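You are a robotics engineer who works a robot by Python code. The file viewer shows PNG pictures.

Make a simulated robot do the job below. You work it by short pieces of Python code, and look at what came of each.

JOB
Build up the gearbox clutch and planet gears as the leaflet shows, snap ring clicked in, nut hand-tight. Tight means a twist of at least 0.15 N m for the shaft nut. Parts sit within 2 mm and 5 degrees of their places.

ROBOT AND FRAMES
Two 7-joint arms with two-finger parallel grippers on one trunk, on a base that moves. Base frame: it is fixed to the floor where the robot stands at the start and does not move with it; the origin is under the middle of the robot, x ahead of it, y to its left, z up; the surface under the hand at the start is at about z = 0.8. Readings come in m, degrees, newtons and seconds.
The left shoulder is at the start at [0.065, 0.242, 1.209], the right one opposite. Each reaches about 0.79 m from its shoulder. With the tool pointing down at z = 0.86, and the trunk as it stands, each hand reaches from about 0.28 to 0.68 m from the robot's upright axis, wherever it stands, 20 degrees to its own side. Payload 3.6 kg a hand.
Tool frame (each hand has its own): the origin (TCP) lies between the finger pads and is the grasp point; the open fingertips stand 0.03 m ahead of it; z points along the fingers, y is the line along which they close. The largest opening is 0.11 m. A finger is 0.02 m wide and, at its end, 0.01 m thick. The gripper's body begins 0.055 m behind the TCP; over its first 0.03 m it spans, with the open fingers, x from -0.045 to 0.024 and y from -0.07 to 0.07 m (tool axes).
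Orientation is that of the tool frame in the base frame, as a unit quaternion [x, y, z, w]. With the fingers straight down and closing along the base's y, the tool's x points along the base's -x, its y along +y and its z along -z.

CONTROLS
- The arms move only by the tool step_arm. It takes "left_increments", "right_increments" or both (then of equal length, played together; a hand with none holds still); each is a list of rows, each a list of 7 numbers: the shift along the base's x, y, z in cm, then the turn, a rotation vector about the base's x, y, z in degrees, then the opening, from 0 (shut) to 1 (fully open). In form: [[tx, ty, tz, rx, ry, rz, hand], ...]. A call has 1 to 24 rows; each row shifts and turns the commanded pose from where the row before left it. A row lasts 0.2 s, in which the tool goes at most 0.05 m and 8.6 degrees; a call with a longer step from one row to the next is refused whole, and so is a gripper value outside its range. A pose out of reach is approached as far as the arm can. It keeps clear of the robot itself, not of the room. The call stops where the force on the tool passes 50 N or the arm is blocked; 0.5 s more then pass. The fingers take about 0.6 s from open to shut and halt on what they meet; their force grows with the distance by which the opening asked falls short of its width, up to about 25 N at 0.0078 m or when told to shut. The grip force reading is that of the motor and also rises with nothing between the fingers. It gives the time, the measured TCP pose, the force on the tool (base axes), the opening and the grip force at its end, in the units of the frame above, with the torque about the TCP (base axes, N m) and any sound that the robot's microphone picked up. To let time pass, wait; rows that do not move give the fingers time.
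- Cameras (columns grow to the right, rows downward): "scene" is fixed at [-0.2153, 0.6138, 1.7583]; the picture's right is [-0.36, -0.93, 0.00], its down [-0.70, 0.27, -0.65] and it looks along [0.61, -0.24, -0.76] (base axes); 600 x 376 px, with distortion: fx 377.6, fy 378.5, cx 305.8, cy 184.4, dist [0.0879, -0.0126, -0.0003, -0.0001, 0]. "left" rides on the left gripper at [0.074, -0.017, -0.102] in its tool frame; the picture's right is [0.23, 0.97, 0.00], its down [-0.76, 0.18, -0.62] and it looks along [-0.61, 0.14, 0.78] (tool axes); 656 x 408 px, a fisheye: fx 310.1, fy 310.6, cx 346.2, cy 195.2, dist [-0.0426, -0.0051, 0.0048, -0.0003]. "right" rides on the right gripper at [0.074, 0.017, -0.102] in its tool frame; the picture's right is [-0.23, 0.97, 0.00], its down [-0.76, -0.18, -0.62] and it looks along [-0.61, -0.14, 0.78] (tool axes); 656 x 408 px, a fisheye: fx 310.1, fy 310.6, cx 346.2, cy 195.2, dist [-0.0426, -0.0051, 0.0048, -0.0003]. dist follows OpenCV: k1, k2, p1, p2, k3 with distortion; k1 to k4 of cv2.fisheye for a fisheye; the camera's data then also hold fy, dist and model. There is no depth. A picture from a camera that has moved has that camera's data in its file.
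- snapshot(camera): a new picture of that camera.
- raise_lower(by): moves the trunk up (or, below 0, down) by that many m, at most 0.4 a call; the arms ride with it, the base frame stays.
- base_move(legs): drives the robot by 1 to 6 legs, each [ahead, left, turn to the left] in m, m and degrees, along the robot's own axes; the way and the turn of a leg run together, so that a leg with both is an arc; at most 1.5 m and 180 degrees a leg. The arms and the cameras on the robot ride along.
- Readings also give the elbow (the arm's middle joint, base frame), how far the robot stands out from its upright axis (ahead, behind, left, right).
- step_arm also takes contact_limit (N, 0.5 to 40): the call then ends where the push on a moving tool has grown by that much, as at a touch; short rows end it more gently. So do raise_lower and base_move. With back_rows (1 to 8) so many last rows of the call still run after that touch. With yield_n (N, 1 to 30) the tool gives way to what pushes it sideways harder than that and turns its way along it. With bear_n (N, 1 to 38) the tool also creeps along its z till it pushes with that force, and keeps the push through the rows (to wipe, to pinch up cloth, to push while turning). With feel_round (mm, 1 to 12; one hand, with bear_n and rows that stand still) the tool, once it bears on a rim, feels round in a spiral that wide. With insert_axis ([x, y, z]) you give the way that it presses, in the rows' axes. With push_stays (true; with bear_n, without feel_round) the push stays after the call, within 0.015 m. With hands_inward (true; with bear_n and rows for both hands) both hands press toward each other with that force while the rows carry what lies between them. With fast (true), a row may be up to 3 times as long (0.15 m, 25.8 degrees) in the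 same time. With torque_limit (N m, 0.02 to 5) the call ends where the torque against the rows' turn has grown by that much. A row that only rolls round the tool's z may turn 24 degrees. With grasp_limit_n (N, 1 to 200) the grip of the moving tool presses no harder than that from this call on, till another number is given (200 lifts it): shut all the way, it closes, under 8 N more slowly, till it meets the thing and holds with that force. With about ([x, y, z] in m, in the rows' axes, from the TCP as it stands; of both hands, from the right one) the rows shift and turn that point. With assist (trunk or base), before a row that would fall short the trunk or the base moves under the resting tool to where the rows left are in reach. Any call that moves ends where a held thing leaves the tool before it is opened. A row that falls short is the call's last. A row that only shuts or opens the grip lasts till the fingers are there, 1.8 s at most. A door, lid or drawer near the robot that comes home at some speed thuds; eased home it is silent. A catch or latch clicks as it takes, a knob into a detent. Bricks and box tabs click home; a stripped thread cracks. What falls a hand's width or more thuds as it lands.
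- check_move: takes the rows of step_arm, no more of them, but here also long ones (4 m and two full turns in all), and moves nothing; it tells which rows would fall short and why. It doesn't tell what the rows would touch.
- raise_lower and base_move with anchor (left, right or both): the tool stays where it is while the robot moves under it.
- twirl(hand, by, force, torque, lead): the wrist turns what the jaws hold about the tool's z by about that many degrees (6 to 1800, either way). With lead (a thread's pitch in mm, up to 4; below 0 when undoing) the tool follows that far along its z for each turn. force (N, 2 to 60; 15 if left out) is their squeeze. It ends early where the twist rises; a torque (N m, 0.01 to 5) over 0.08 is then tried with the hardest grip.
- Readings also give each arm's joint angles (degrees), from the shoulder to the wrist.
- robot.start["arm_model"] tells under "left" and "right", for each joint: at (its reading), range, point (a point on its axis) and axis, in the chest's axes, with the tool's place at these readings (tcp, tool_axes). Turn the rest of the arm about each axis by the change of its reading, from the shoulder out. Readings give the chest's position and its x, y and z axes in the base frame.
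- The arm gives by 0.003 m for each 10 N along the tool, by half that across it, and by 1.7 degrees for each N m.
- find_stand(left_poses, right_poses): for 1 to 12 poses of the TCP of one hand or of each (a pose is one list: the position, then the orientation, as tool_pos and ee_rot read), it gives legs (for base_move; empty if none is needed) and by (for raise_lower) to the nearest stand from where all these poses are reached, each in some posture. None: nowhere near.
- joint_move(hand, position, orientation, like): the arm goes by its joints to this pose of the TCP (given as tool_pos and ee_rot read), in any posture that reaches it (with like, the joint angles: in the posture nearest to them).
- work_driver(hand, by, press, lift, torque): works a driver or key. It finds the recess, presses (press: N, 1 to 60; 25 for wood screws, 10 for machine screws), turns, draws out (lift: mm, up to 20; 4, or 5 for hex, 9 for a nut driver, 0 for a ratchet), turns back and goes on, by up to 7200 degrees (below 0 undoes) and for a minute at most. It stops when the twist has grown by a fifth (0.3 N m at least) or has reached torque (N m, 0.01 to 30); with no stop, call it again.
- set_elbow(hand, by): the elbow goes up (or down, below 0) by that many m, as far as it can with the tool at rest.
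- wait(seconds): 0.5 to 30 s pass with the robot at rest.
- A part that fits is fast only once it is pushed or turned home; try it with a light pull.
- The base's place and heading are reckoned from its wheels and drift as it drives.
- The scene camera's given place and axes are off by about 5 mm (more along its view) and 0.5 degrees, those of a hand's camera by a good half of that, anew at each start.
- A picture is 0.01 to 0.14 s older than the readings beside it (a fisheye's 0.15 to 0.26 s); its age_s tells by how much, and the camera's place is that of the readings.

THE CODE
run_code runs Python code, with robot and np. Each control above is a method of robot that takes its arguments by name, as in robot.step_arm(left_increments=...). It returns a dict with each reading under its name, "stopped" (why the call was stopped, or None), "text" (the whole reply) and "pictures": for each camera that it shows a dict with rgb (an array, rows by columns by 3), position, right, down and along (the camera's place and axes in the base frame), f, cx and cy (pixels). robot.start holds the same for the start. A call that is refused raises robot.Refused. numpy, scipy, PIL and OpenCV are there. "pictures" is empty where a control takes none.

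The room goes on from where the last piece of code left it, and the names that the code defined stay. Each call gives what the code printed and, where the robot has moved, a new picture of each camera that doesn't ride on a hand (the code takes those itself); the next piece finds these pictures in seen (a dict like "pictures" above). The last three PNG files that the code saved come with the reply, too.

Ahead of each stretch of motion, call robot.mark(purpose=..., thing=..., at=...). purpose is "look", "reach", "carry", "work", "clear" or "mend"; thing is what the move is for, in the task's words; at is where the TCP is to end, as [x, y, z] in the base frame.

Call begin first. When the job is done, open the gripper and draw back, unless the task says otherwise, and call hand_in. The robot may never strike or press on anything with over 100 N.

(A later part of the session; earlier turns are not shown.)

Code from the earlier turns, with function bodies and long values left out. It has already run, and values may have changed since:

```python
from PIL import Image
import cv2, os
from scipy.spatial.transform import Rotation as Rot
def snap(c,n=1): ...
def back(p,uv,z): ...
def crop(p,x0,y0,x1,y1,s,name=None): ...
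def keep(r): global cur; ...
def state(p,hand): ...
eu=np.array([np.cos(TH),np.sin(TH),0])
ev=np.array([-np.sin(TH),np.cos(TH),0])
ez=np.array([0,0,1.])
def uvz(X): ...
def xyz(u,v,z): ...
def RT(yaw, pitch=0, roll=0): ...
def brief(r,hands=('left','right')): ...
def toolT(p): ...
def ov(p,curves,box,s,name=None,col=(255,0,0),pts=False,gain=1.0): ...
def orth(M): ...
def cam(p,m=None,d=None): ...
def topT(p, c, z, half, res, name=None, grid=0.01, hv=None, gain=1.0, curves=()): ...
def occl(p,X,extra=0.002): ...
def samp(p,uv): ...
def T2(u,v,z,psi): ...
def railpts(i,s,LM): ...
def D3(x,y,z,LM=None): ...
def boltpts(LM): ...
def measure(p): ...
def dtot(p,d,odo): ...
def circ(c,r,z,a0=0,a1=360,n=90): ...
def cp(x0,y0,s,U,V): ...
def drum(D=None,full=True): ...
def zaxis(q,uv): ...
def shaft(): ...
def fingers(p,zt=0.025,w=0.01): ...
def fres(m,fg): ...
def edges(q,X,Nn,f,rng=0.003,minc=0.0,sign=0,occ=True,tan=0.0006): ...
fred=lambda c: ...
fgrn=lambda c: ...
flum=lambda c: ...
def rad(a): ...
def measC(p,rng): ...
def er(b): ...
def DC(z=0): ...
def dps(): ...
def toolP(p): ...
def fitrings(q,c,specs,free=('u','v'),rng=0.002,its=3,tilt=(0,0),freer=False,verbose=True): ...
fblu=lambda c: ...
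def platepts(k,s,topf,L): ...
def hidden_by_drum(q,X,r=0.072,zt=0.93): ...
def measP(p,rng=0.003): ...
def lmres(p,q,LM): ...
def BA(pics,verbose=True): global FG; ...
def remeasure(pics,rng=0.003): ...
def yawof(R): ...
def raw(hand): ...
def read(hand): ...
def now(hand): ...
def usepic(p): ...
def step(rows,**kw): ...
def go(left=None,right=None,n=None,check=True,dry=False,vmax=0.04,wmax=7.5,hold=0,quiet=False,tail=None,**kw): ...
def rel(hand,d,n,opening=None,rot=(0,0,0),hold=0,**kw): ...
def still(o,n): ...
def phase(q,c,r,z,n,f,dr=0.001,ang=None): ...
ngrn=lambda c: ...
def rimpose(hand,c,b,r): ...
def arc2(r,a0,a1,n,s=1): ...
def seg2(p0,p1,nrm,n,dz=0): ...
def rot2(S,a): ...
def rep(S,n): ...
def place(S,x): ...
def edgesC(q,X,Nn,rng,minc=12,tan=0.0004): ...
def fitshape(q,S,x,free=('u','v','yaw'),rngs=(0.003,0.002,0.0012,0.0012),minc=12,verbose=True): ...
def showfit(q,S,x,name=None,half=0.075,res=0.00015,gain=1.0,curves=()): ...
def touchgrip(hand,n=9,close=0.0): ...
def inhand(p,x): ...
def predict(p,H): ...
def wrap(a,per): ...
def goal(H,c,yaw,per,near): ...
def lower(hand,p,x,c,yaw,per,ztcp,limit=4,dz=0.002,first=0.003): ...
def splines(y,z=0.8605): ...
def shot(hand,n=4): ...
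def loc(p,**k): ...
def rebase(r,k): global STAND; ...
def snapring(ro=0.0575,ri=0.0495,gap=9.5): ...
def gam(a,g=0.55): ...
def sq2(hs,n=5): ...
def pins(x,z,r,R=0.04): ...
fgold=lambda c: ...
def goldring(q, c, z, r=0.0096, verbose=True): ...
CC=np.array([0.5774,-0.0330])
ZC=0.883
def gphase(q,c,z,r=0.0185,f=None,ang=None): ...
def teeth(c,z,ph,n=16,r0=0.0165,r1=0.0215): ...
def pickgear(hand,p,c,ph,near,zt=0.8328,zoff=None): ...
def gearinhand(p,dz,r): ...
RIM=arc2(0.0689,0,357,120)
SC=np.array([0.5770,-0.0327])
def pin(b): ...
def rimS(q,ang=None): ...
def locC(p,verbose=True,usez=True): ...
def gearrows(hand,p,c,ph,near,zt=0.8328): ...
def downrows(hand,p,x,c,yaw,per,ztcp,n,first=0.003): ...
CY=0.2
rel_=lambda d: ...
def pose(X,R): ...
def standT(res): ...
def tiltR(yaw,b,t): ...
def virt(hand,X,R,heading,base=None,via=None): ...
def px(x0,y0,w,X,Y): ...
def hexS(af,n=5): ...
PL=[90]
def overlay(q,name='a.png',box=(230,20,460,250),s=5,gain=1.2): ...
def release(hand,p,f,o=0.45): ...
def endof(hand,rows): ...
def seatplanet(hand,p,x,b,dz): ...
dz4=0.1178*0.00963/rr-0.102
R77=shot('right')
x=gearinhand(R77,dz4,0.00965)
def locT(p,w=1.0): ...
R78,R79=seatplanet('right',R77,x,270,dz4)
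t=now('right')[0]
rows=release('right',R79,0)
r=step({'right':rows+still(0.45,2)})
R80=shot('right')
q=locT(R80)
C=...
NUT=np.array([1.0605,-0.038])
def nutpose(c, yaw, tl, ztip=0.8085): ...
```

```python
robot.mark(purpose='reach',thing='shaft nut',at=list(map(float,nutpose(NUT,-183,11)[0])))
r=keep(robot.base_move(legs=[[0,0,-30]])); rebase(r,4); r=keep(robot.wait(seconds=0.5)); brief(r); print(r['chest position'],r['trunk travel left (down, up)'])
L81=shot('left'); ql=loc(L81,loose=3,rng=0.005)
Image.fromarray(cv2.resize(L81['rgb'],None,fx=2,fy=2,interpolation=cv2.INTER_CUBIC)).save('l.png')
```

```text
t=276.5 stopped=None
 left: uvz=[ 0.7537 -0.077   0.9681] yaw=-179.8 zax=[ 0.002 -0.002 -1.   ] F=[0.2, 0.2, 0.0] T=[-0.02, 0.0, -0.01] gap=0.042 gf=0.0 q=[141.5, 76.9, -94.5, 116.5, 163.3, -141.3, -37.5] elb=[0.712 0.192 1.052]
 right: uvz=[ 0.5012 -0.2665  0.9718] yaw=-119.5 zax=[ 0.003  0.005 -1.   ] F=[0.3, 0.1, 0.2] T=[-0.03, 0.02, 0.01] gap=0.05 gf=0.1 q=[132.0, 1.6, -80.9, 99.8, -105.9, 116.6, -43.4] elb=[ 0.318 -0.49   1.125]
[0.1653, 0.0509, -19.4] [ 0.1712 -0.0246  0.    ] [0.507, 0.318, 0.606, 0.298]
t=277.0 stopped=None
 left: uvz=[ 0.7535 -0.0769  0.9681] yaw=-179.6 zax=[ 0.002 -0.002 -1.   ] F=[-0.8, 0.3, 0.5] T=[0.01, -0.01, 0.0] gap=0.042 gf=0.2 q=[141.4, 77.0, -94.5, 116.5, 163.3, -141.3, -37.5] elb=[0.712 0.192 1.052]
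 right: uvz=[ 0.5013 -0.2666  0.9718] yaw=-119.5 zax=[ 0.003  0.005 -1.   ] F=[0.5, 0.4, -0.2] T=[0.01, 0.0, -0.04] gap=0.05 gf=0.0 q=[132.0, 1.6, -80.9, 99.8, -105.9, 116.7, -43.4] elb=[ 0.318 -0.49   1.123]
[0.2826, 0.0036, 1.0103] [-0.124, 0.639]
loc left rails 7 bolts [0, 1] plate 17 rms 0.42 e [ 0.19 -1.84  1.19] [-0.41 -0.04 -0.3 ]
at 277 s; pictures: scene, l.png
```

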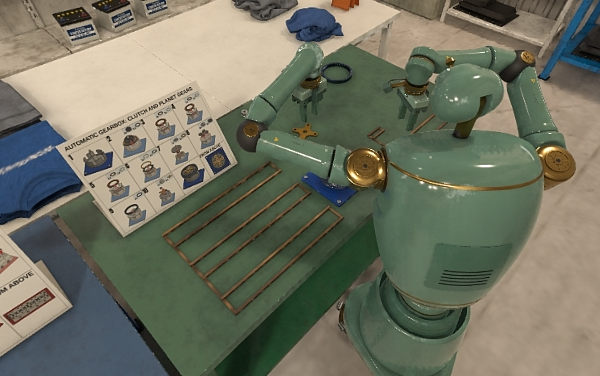

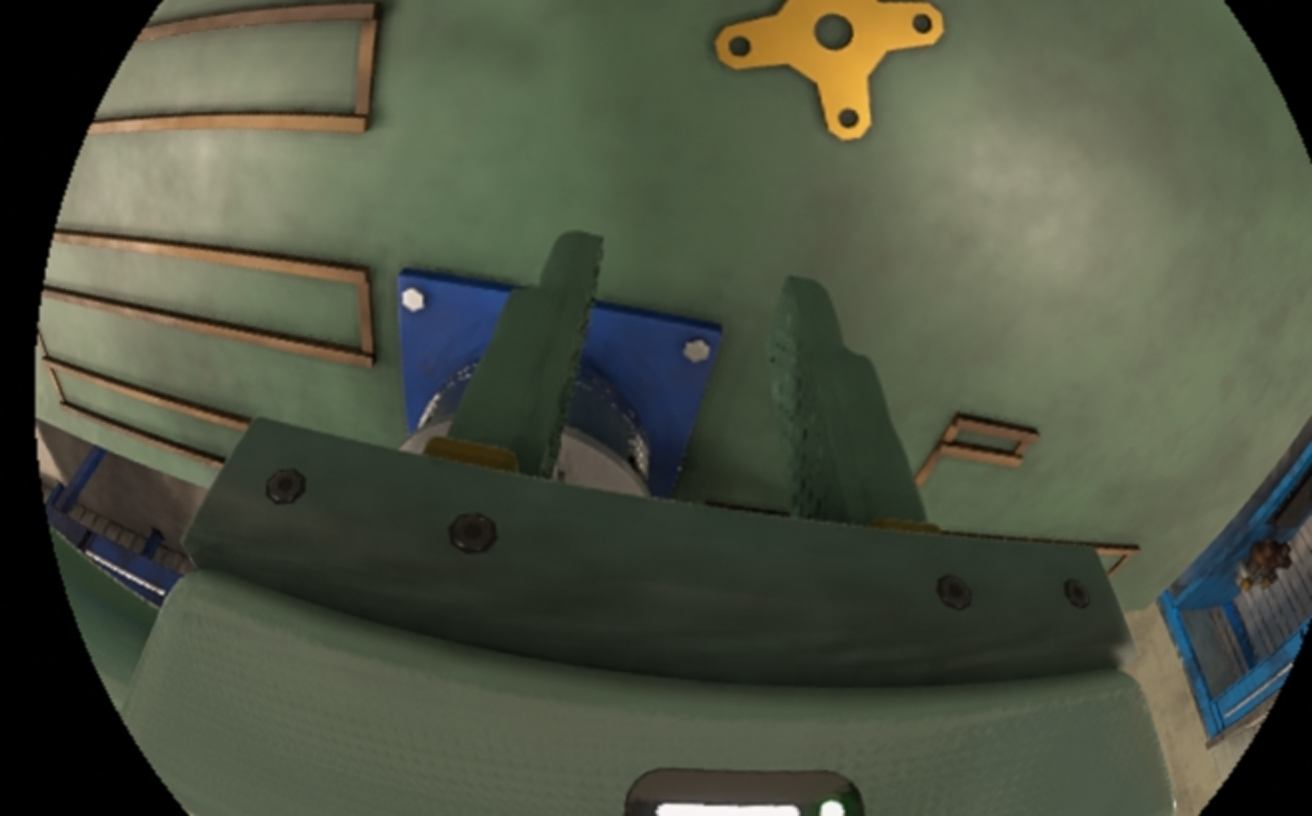

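```python
usepic(L81); TL=11
X,R=nutpose(NUT,-183,TL)
r=go(left=[(xyz(1.0,-0.045,0.925),RT(-183,pitch=-TL),0.37),(X+ez*0.045,R,0.37)],hold=2)
L82=shot('left'); ql=cam(L82)
Image.fromarray(cv2.resize(L82['rgb'],None,fx=2,fy=2,interpolation=cv2.INTER_CUBIC)).save('l.png')
topT(ql,NUT,0.819,0.03,0.00007,'a.png',gain=1.2); print(uvz(toolP(L82)[0]))
```

```text
t=280.2 stopped=None
 left: uvz=[ 1.0547 -0.0359  0.8803] yaw=177.2 zax=[ 0.19  -0.002 -0.982] F=[-0.3, 0.7, 0.2] T=[0.01, 0.01, 0.0] gap=0.0413 gf=0.1 q=[114.1, 55.8, -80.3, 39.3, 111.6, -109.4, -120.2] elb=[0.753 0.07  1.024]
left joints allow a turn about the tool's z of: [50.0, -300.0]
[ 1.05591602 -0.03739811  0.88052929]
at 280 s; pictures: scene, l.png, a.png
```

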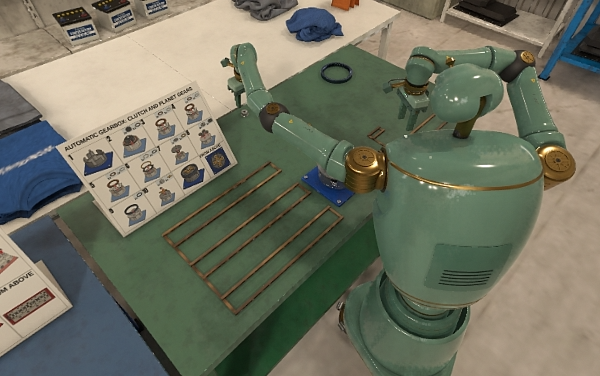

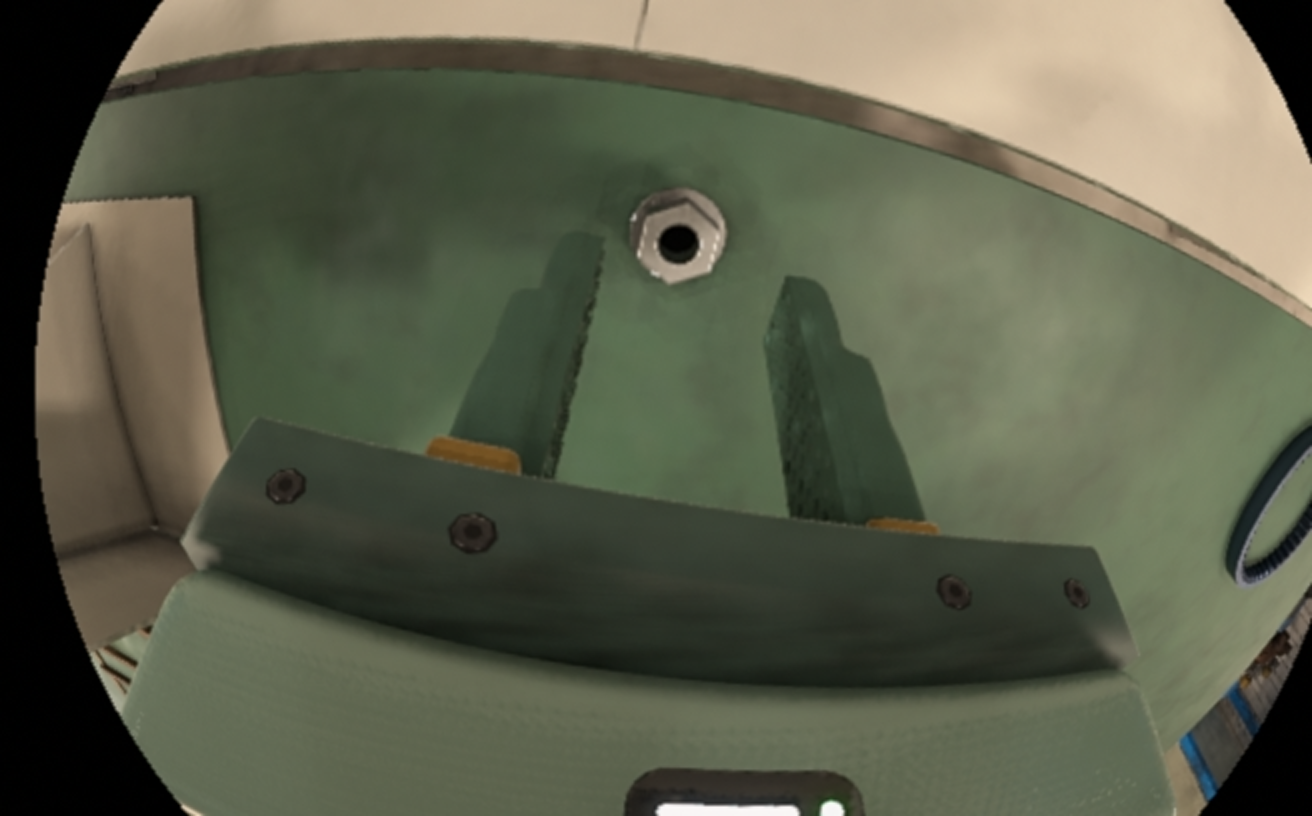

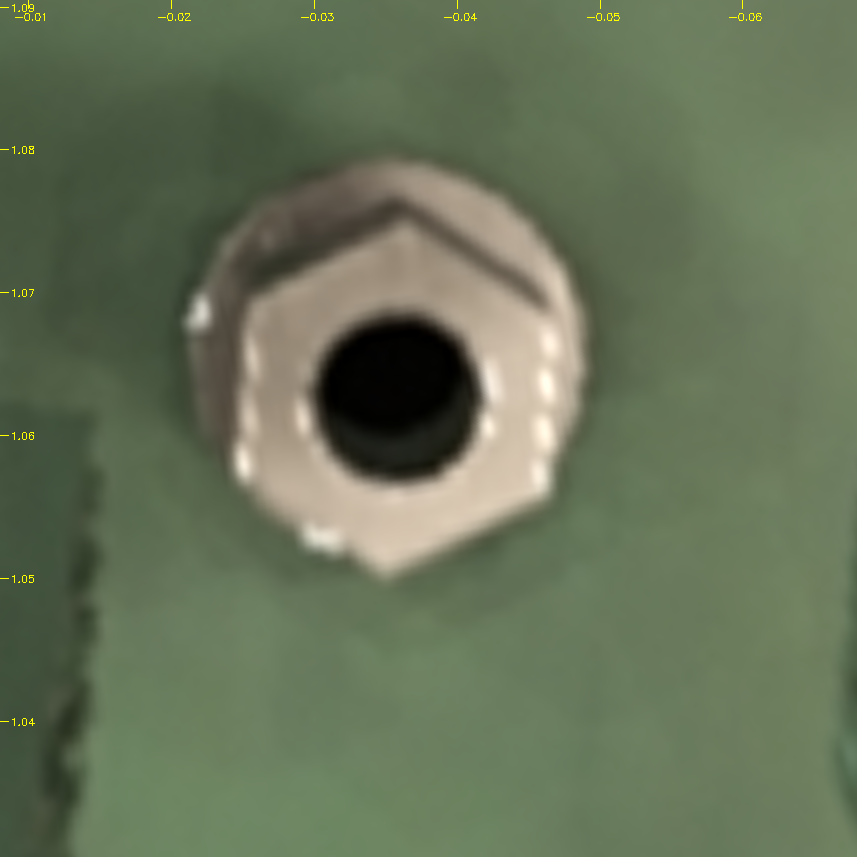

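```python
xn=fitshape(ql,np.vstack([hexS(0.022),arc2(0.006,0,350,24,-1)]),dict(u=1.0623,v=-0.036,z=0.8175,yaw=26.8),free=('u','v','yaw','s'),rngs=(0.0015,0.001,0.001))
usepic(L82); NUT=np.array([xn['u'],xn['v']]); yn=xn['yaw']-30-180
X,R=nutpose(NUT,yn,TL,ztip=0.8088)
r=go(left=[(X+ez*0.018,R,0.35),(X,R,0.30)],vmax=0.011,hold=2)
L83=shot('left'); ql=cam(L83); print(uvz(toolP(L83)[0]))
NS=np.vstack([hexS(0.022),arc2(0.006,0,350,24,-1)])
for z in (0.815,0.817,0.819):
    fitshape(cam(L82),NS,dict(xn,z=z),free=('u','v','yaw','s'),rngs=(0.0015,0.001,0.001)); fitshape(ql,NS,dict(xn,z=z),free=('u','v','yaw','s'),rngs=(0.002,0.001,0.001))
Image.fromarray(crop(L83,250,70,440,230,6)).save('l.png')
```

```text
{'a': 0.0, 'b': 0.0, 's': 0.9975, 'yaw': 27.0956, 'u': 1.0621, 'v': -0.0359, 'z': 0.8175} 54 / 54 mad px 0.14
t=281.9 stopped=None
 left: uvz=[ 1.0581 -0.0332  0.8359] yaw=177.1 zax=[ 0.192 -0.005 -0.981] F=[-0.9, 0.1, 1.1] T=[0.0, 0.02, 0.02] gap=0.0326 gf=0.0 q=[108.1, 56.7, -79.4, 40.3, 109.4, -102.3, -123.0] elb=[0.754 0.08  1.004]
left joints allow a turn about the tool's z of: [50.0, -300.0]
[ 1.05789597 -0.03517967  0.83588929]
{'a': 0.0, 'b': 0.0, 's': 1.0117, 'yaw': 27.0643, 'u': 1.0615, 'v': -0.0361, 'z': 0.815} 54 / 54 mad px 0.14
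{'a': 0.0, 'b': 0.0, 's': 1.0108, 'yaw': 26.8976, 'u': 1.0612, 'v': -0.0346, 'z': 0.815} 54 / 54 mad px 0.15
{'a': 0.0, 'b': 0.0, 's': 1.0004, 'yaw': 27.1027, 'u': 1.062, 'v': -0.0359, 'z': 0.817} 54 / 54 mad px 0.14
{'a': 0.0, 'b': 0.0, 's': 0.9955, 'yaw': 26.9121, 'u': 1.0619, 'v': -0.0344, 'z': 0.817} 54 / 54 mad px 0.14
{'a': 0.0, 'b': 0.0, 's': 0.989, 'yaw': 27.0957, 'u': 1.0625, 'v': -0.0358, 'z': 0.819} 54 / 54 mad px 0.14
{'a': 0.0, 'b': 0.0, 's': 0.9804, 'yaw': 26.9284, 'u': 1.0626, 'v': -0.0342, 'z': 0.819} 54 / 54 mad px 0.15
at 282 s; pictures: scene, l.png
```

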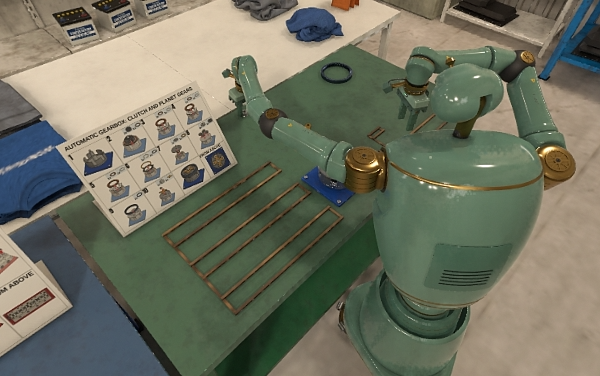

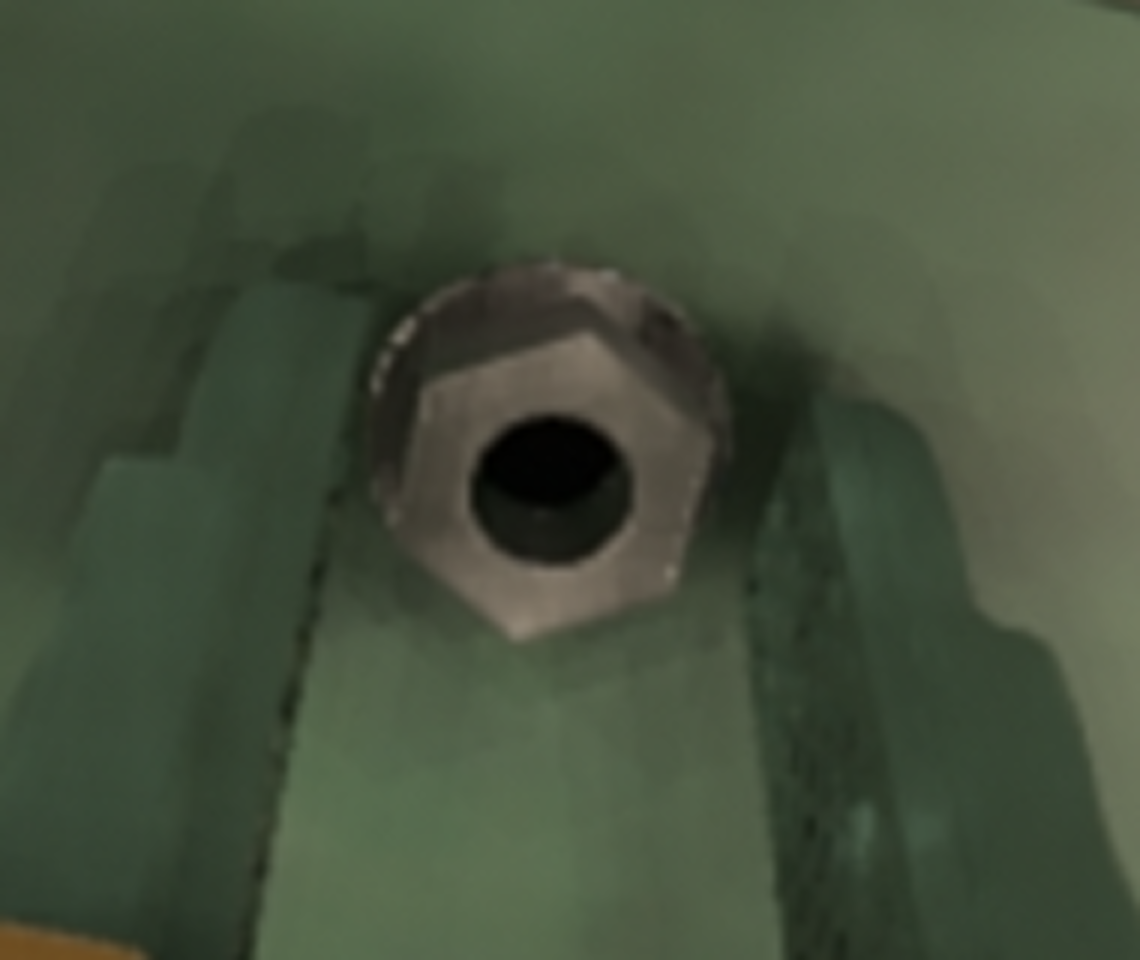

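```python
r=step({'left':[list(np.r_[ev*0.09,0,0,0,0.26])]+still(0,4)}); brief(r,['left'])
L84=shot('left'); ql=cam(L84); xn=fitshape(ql,NS,dict(xn,z=0.8165,v=-0.0345),free=('u','v','yaw','s'),rngs=(0.002,0.001,0.001))
t,R=toolP(L84); HN=dict(c=R.inv().apply(xyz(xn['u'],xn['v'],xn['z'])-t),Rn=R.inv()*Rot.from_euler('z',25.3+xn['yaw'],degrees=True)); print(HN['c'],R.inv().apply(-ez))
Image.fromarray(crop(L84,250,70,440,230,6)).save('l.png')
```

```text
t=283.5 stopped=None
 left: uvz=[ 1.0574 -0.0322  0.8362] yaw=177.1 zax=[ 0.19  -0.005 -0.982] F=[0.7, 0.3, -0.2] T=[0.01, 0.03, -0.04] gap=0.0215 gf=25.0 q=[108.2, 56.8, -79.4, 40.3, 109.5, -102.4, -123.0] elb=[0.754 0.077 0.999]
left joints allow a turn about the tool's z of: [50.0, -300.0]
{'a': 0.0, 'b': 0.0, 's': 0.9962, 'yaw': 27.4849, 'u': 1.0618, 'v': -0.034, 'z': 0.8165} 42 / 54 mad px 0.17
[ 2.24765348e-04 -7.07999572e-06  1.98589201e-02] [-0.1907337   0.00178031  0.9816402 ]
at 284 s; pictures: scene, l.png
```

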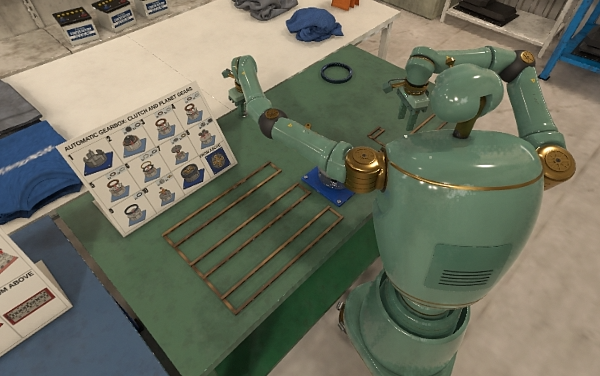

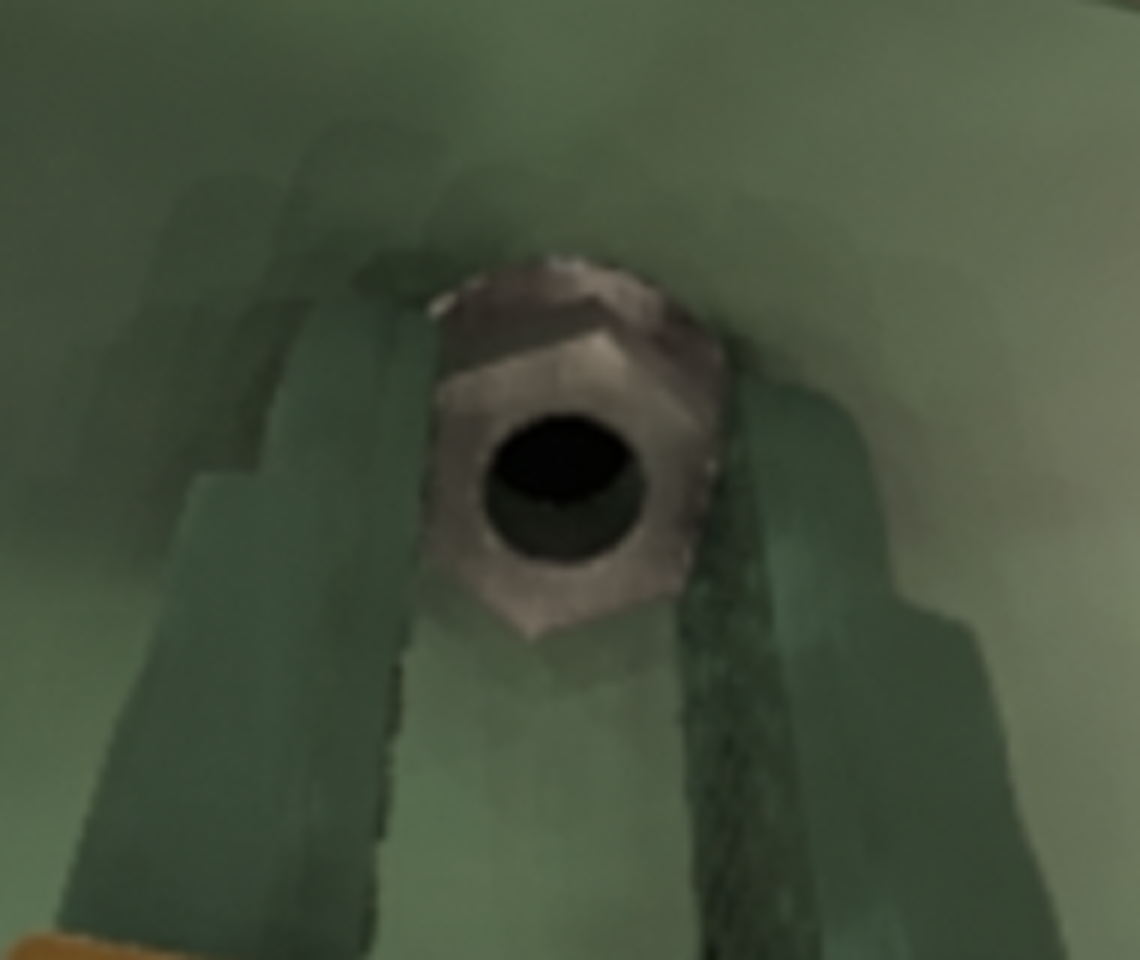

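```python
import linecache,re
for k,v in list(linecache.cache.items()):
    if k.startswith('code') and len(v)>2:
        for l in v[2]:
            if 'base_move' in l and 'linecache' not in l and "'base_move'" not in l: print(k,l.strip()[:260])
q=cam(L82); print(uvz(back(q,np.array([[620.,290.]]),0.817)))
S=snap('scene',4); Image.fromarray(crop(S,300,40,380,110,10)).save('a.png')
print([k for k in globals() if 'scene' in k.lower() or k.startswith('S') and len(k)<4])
```

```text
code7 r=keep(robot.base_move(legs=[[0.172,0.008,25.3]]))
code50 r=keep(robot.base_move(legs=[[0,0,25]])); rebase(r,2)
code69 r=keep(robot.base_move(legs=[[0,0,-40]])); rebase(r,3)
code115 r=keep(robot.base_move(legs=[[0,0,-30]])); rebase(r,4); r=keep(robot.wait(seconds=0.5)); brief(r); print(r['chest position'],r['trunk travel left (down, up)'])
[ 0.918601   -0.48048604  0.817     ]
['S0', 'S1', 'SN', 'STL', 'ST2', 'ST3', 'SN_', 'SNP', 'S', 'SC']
at 284 s; pictures: a.png
```

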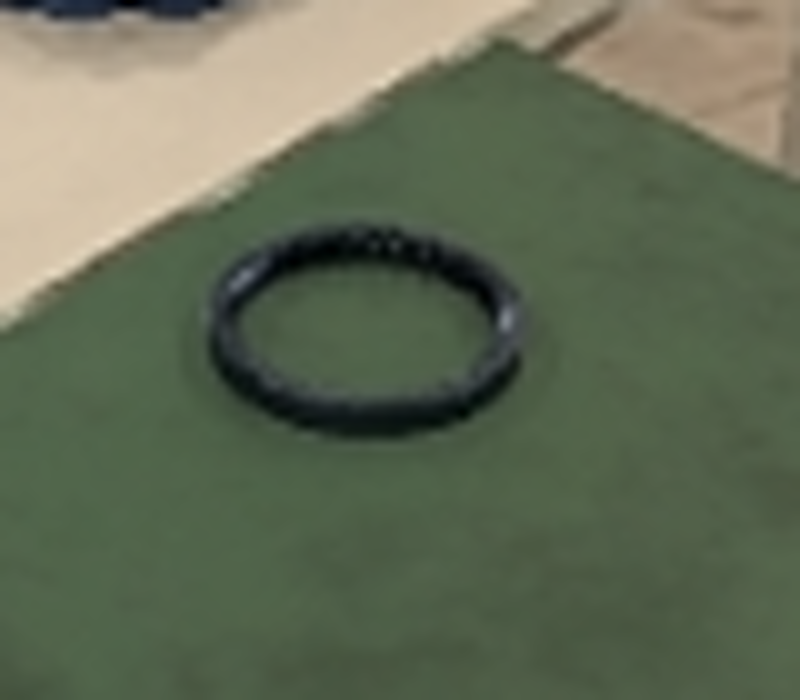

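```python
usepic(L84); tl,Rl=now('left')
robot.mark(purpose='carry',thing='shaft nut',at=list(map(float,xyz(0.40,0.28,0.985))))
Lw=[(tl+ez*0.04-eu*0.005,None,0),(xyz(0.95,-0.03,0.95),RT(-183,pitch=-TL),0),(xyz(0.715,-0.02,0.985),RT(-183,pitch=-TL),0)]
Rw=[(xyz(0.46,-0.42,0.97),RT(-140),0.36),(xyz(0.36,-0.59,0.965),RT(-165),0.30)]
r=go(left=Lw,right=Rw)
print(r['left_finger_gap'])
```

```text
Traceback (most recent call last):
  File "code120", line 6, in <module>
    r=go(left=Lw,right=Rw)
  File "code33", line 40, in go
    if 'every row is in reach' not in t: raise RuntimeError('NOT MOVED: '+t)
                                         ^^^^^^^^^^^^^^^^^^^^^^^^^^^^^^^^^^^
RuntimeError: NOT MOVED: left hand would fall short: row 11, 12 (row 11: joint 1, 5 at its end (1 is at the shoulder); short by 0.019 m and 0.0 degrees; another posture of the arm reaches the last pose; with assist the robot looks for a place from which the rows are in reach)
at 284 s; pictures: scene
```

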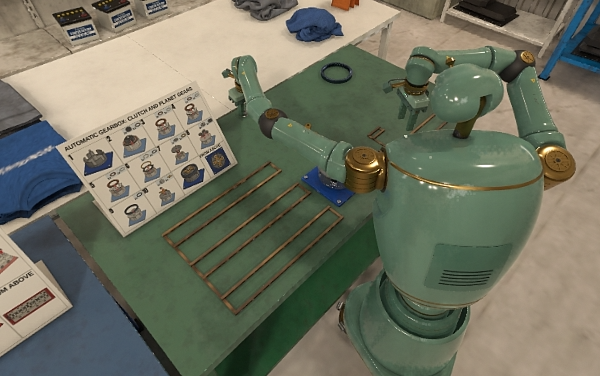

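```python
Lw[-1]=(xyz(0.785,-0.035,0.98),RT(-183,pitch=-TL),0)
r=go(left=Lw,right=Rw)
assert 0.02<r['left_finger_gap']<0.023
```

```text
t=286.2 stopped=None
 left: uvz=[ 0.7843 -0.0335  0.9809] yaw=177.1 zax=[ 0.19  -0.005 -0.982] F=[-0.1, 0.6, 0.3] T=[0.02, 0.02, 0.03] gap=0.0215 gf=24.8 q=[135.5, 83.7, -83.7, 119.3, 159.5, -150.7, -40.5] elb=[0.695 0.221 1.034]
 right: uvz=[ 0.3606 -0.5915  0.9658] yaw=-164.9 zax=[ 0.002  0.002 -1.   ] F=[-0.6, 0.5, 0.0] T=[0.0, 0.01, 0.0] gap=0.033 gf=0.1 q=[136.8, 52.1, -96.9, 103.5, -113.9, 123.9, -51.1] elb=[ 0.077 -0.595  1.095]
left joints allow a turn about the tool's z of: [130.0, -220.0]
right joints allow a turn about the tool's z of: [250.0, -120.0]
at 286 s; pictures: scene
```

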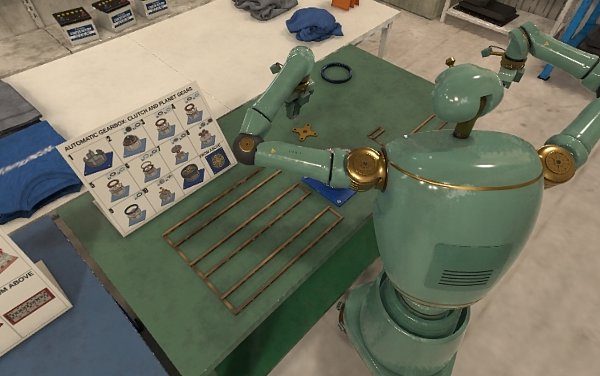

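```python
robot.mark(purpose='reach',thing='ring gear',at=list(map(float,xyz(0.912,-0.49,0.832))))
r=keep(robot.base_move(legs=[[0.034,-0.187,65]])); rebase(r,5); r=keep(robot.wait(seconds=0.5)); brief(r); print(r['chest position'],r['trunk travel left (down, up)'])
L85=shot('left'); R85=shot('right'); ql=loc(L85,loose=4,rng=0.006); qr=loc(R85,loose=4,rng=0.006)
Image.fromarray(cv2.resize(L85['rgb'],None,fx=2,fy=2,interpolation=cv2.INTER_CUBIC)).save('l.png')
Image.fromarray(cv2.resize(R85['rgb'],None,fx=2,fy=2,interpolation=cv2.INTER_CUBIC)).save('r.png')
```

```text
t=289.4 stopped=None
 left: uvz=[0.4292 0.3442 0.9805] yaw=-118.1 zax=[ 0.09   0.172 -0.981] F=[-0.4, 0.1, -0.1] T=[-0.01, -0.03, -0.02] gap=0.0215 gf=25.2 q=[135.5, 83.8, -83.6, 119.3, 159.5, -150.7, -40.5] elb=[0.161 0.371 1.036]
 right: uvz=[ 0.7521 -0.2784  0.964 ] yaw=-100.0 zax=[-0.001  0.002 -1.   ] F=[-0.1, 1.0, 0.4] T=[-0.01, 0.01, 0.02] gap=0.033 gf=0.0 q=[136.8, 52.0, -97.0, 103.5, -114.0, 123.9, -51.1] elb=[ 0.636 -0.539  1.098]
[0.2417, -0.1212, 44.8] [ 0.1667 -0.2129  0.    ] [0.609, 0.316, 0.615, 0.538]
t=289.9 stopped=None
 left: uvz=[0.4299 0.3418 0.9807] yaw=-118.1 zax=[ 0.087  0.173 -0.981] F=[-1.1, 0.6, 0.0] T=[0.05, 0.01, -0.01] gap=0.0215 gf=24.9 q=[135.5, 83.7, -83.7, 119.3, 159.5, -150.7, -40.5] elb=[0.162 0.373 1.034]
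 right: uvz=[ 0.7522 -0.279   0.9637] yaw=-100.2 zax=[-0.002  0.004 -1.   ] F=[-0.6, -0.9, -0.1] T=[0.01, 0.02, -0.02] gap=0.033 gf=0.0 q=[136.7, 52.1, -96.9, 103.5, -114.0, 123.9, -51.1] elb=[ 0.636 -0.539  1.098]
[0.3256, -0.0328, 1.0116] [-0.124, 0.639]
loc left rails 126 bolts [] plate 0 rms 0.11 e [-1.52  0.45 -0.06] [0.05 0.09 0.07]
loc right rails 49 bolts [] plate 12 rms 0.41 e [-0.12  1.16 -1.2 ] [ 0.28  0.23 -0.42]
at 290 s; pictures: scene, l.png, r.png
```

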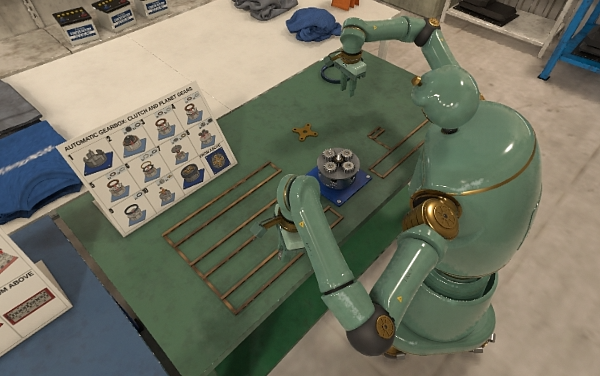

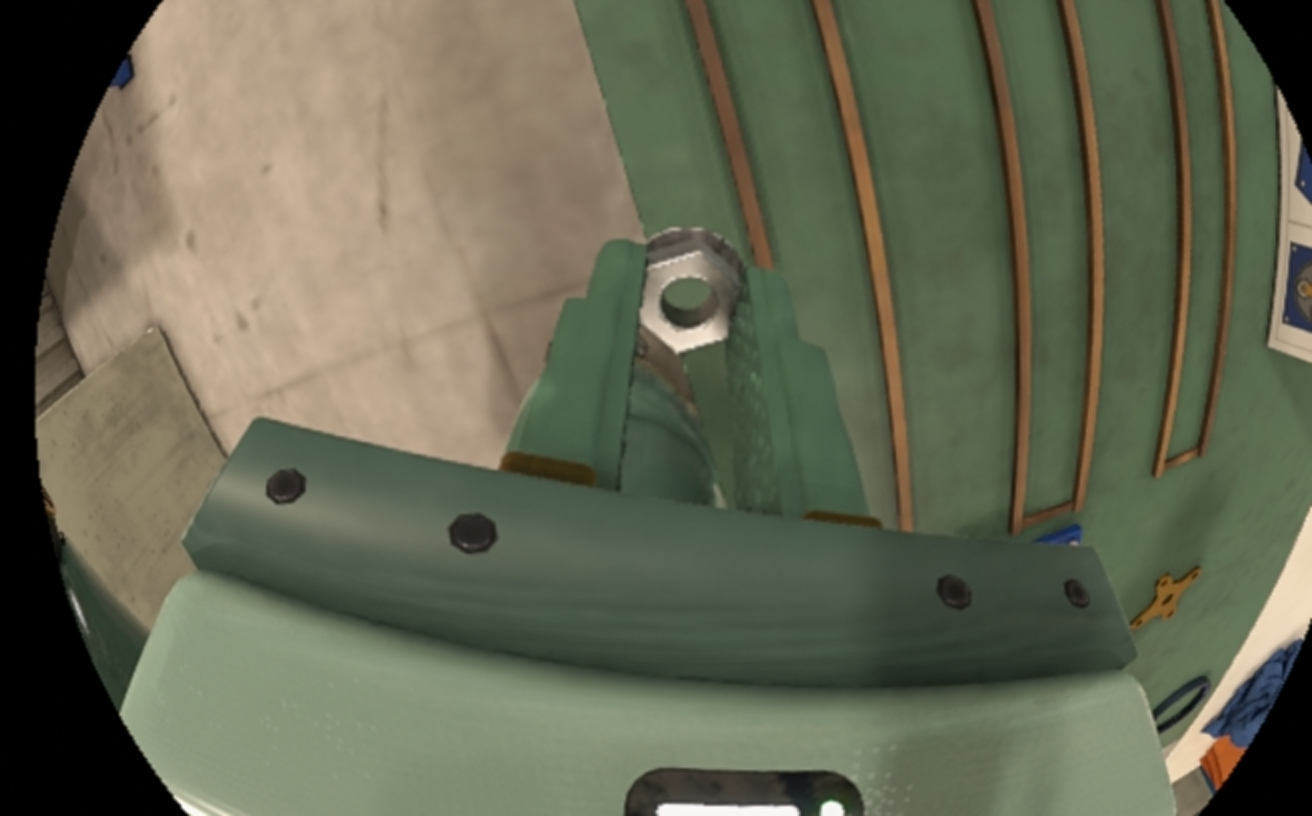

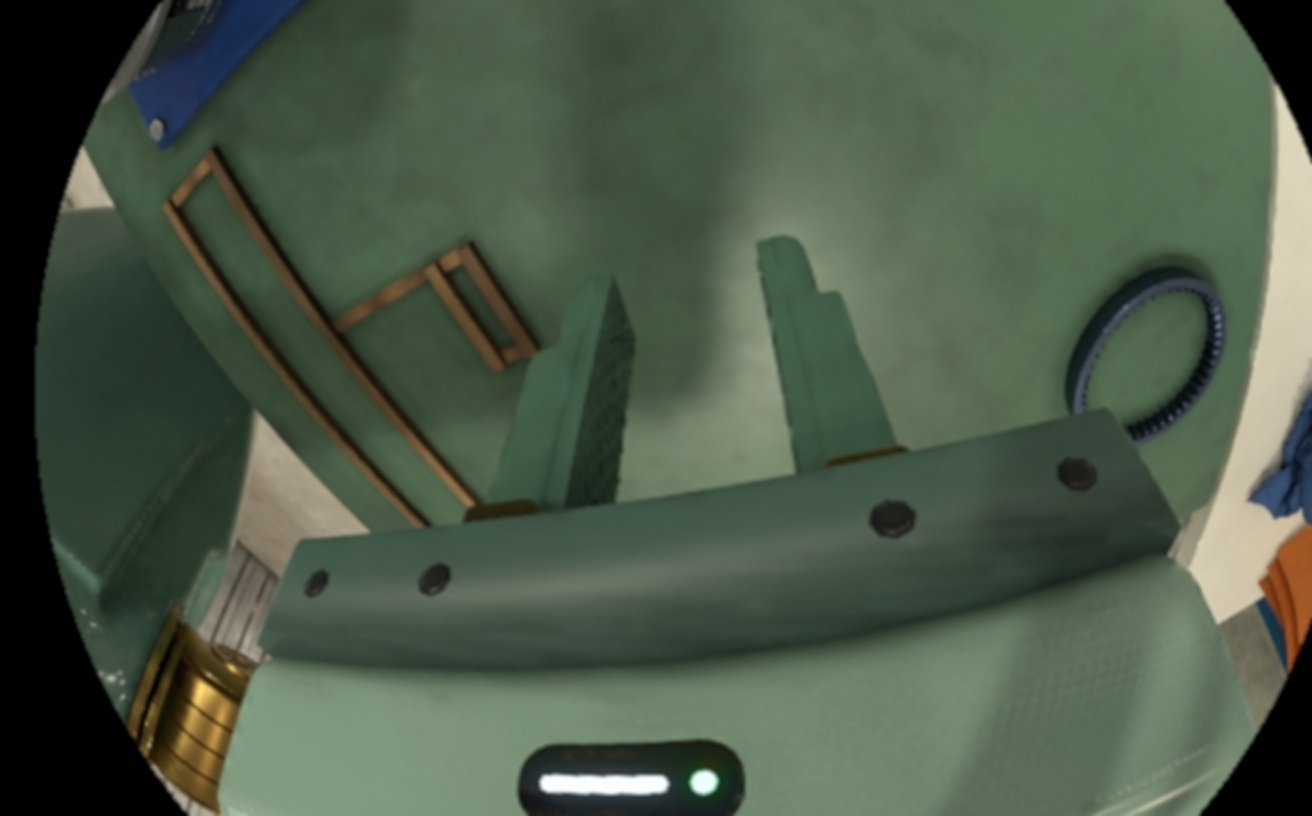

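```python
a=topT(qr,[0.98,-0.51],0.817,0.1,0.0002,'a.png',gain=1.6,curves=[circ([0.98,-0.51],0.069,0.817)])
```

```text
at 290 s; pictures: a.png
```

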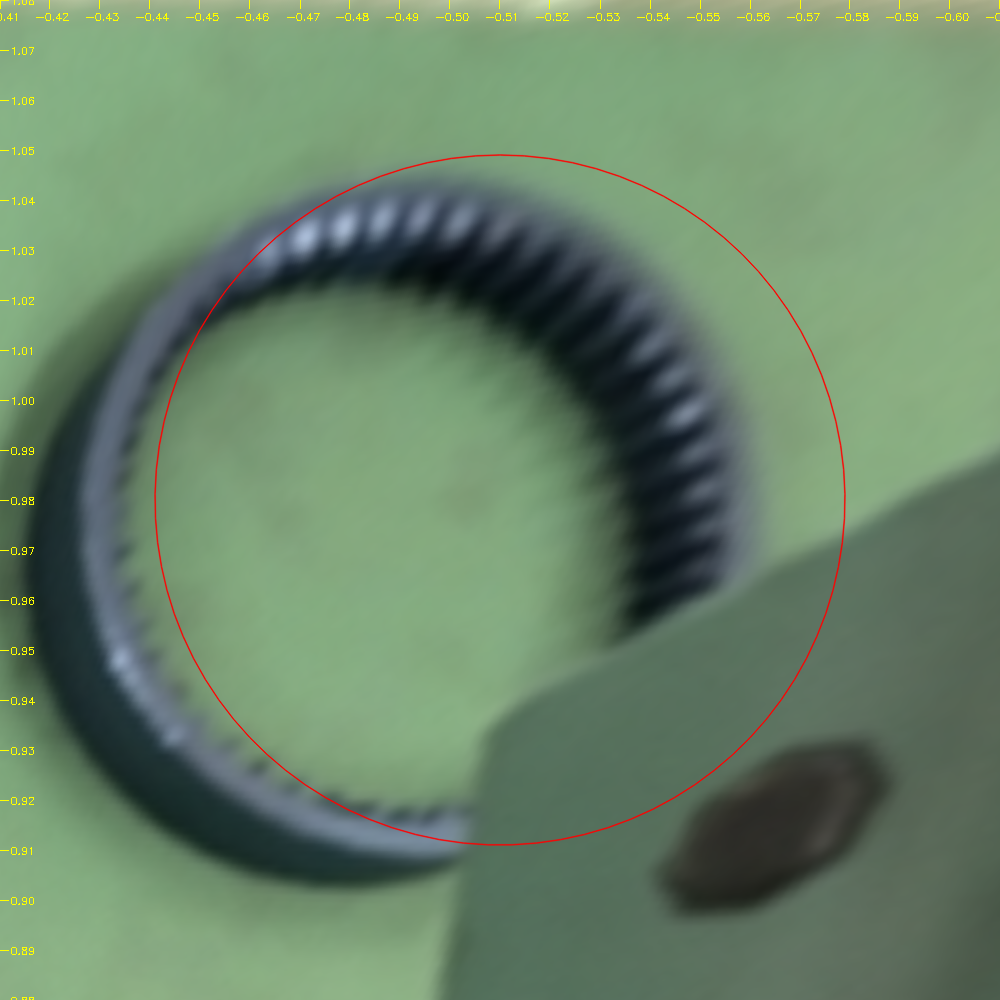

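```python
usepic(R85); RG=np.array([0.9765,-0.494]); X,R=rimpose('right',RG,160,0.0625)
r=go(right=[(X+ez*0.905+xyz(-0.015,0.02,0),R,0.28),(X+ez*0.882,R,0.28)],hold=2)
R86=shot('right'); qr=cam(R86)
Image.fromarray(cv2.resize(R86['rgb'],None,fx=2,fy=2,interpolation=cv2.INTER_CUBIC)).save('r.png')
topT(qr,RG,0.817,0.08,0.00014,'a.png',gain=1.6);
```

```text
t=292.7 stopped=None
 right: uvz=[ 0.9184 -0.4722  0.8849] yaw=-109.6 zax=[ 0.004 -0.009 -1.   ] F=[0.2, -0.1, 0.7] T=[0.04, 0.03, -0.04] gap=0.0309 gf=0.0 q=[128.1, 56.2, -107.2, 60.1, -118.3, 113.6, -85.3] elb=[ 0.637 -0.552  1.055]
right joints allow a turn about the tool's z of: [270.0, -90.0]
at 293 s; pictures: scene, r.png, a.png
```

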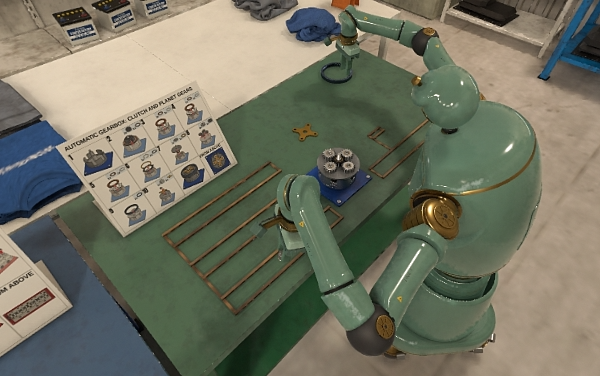

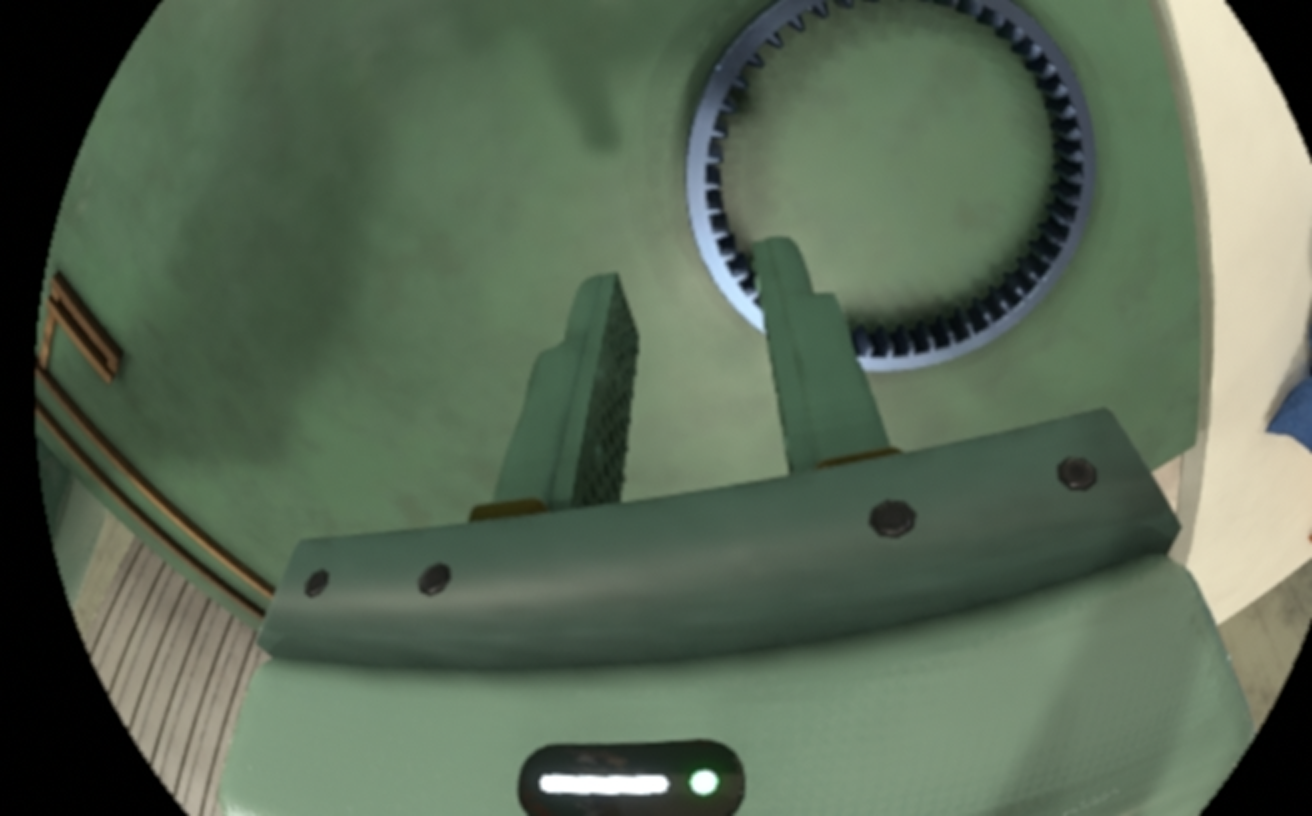

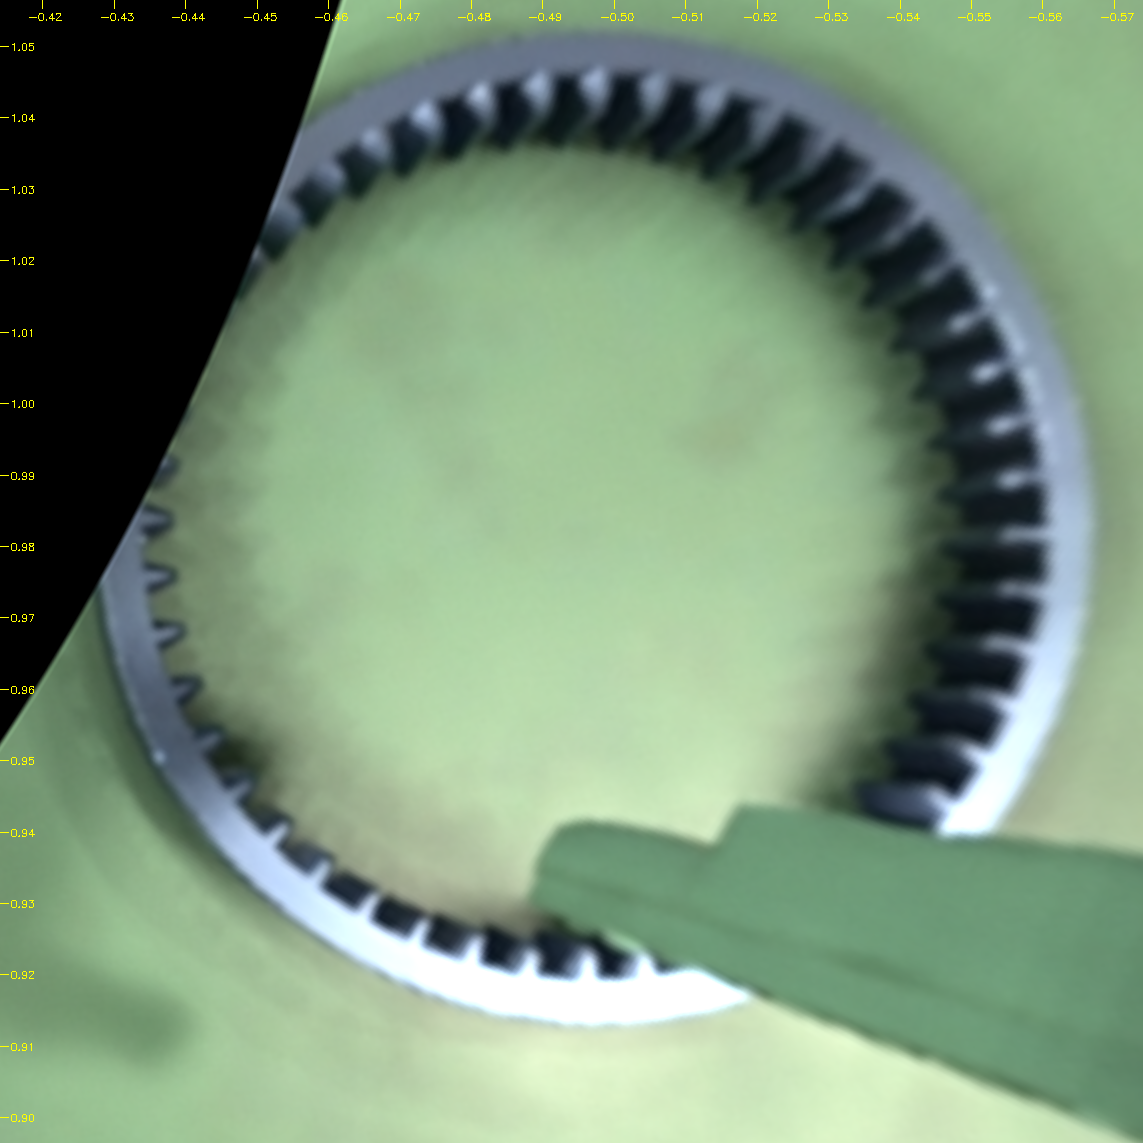

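```python
print(uvz(toolP(R86)[0]))
def ringS(q,c,z=0.817):
    S=arc2(0.0692,0,358,180); o=uvz(q['position']); vis=((o[:2]-np.array(c)-S[:,:2])*S[:,2:4]).sum(1)>-0.004; return S[~vis]
xr=fitshape(qr,ringS(qr,RG),dict(u=0.9825,v=-0.497,z=0.817,yaw=0),free=('u','v','s'),rngs=(0.002,0.0012,0.001))
c=[xr['u'],xr['v']]
fB=lambda c_:c_[...,2]/255
for ang in (np.arange(-40,40),np.arange(80,130),np.arange(130,190),np.arange(230,300)):
    print(np.round(phase(qr,c,0.0615*xr['s'],0.817,48,fB,dr=0.0005,ang=np.arange(ang[0],ang[-1],0.25)),2))
def rteeth(c,z,ph,s=1): return [np.array([xyz(c[0],c[1],z)+r*s*er(ph+7.5*k) for r in (0.0585,0.063)]) for k in range(48)]
topT(qr,c,0.817,0.075,0.00013,'a.png',gain=1.4,curves=rteeth(c,0.817,-0.5)+[circ(c,0.0692*xr['s'],0.817)]);
```

```text
[ 0.91840249 -0.47217649  0.8849    ]
{'a': 0.0, 'b': 0.0, 's': 1.0011, 'yaw': 0.0, 'u': 0.983, 'v': -0.4976, 'z': 0.817} 58 / 139 mad px 0.1
[0.1  4.03]
[-1.53  0.83]
[-1.38  2.45]
[-1.03  3.23]
at 293 s; pictures: a.png
```

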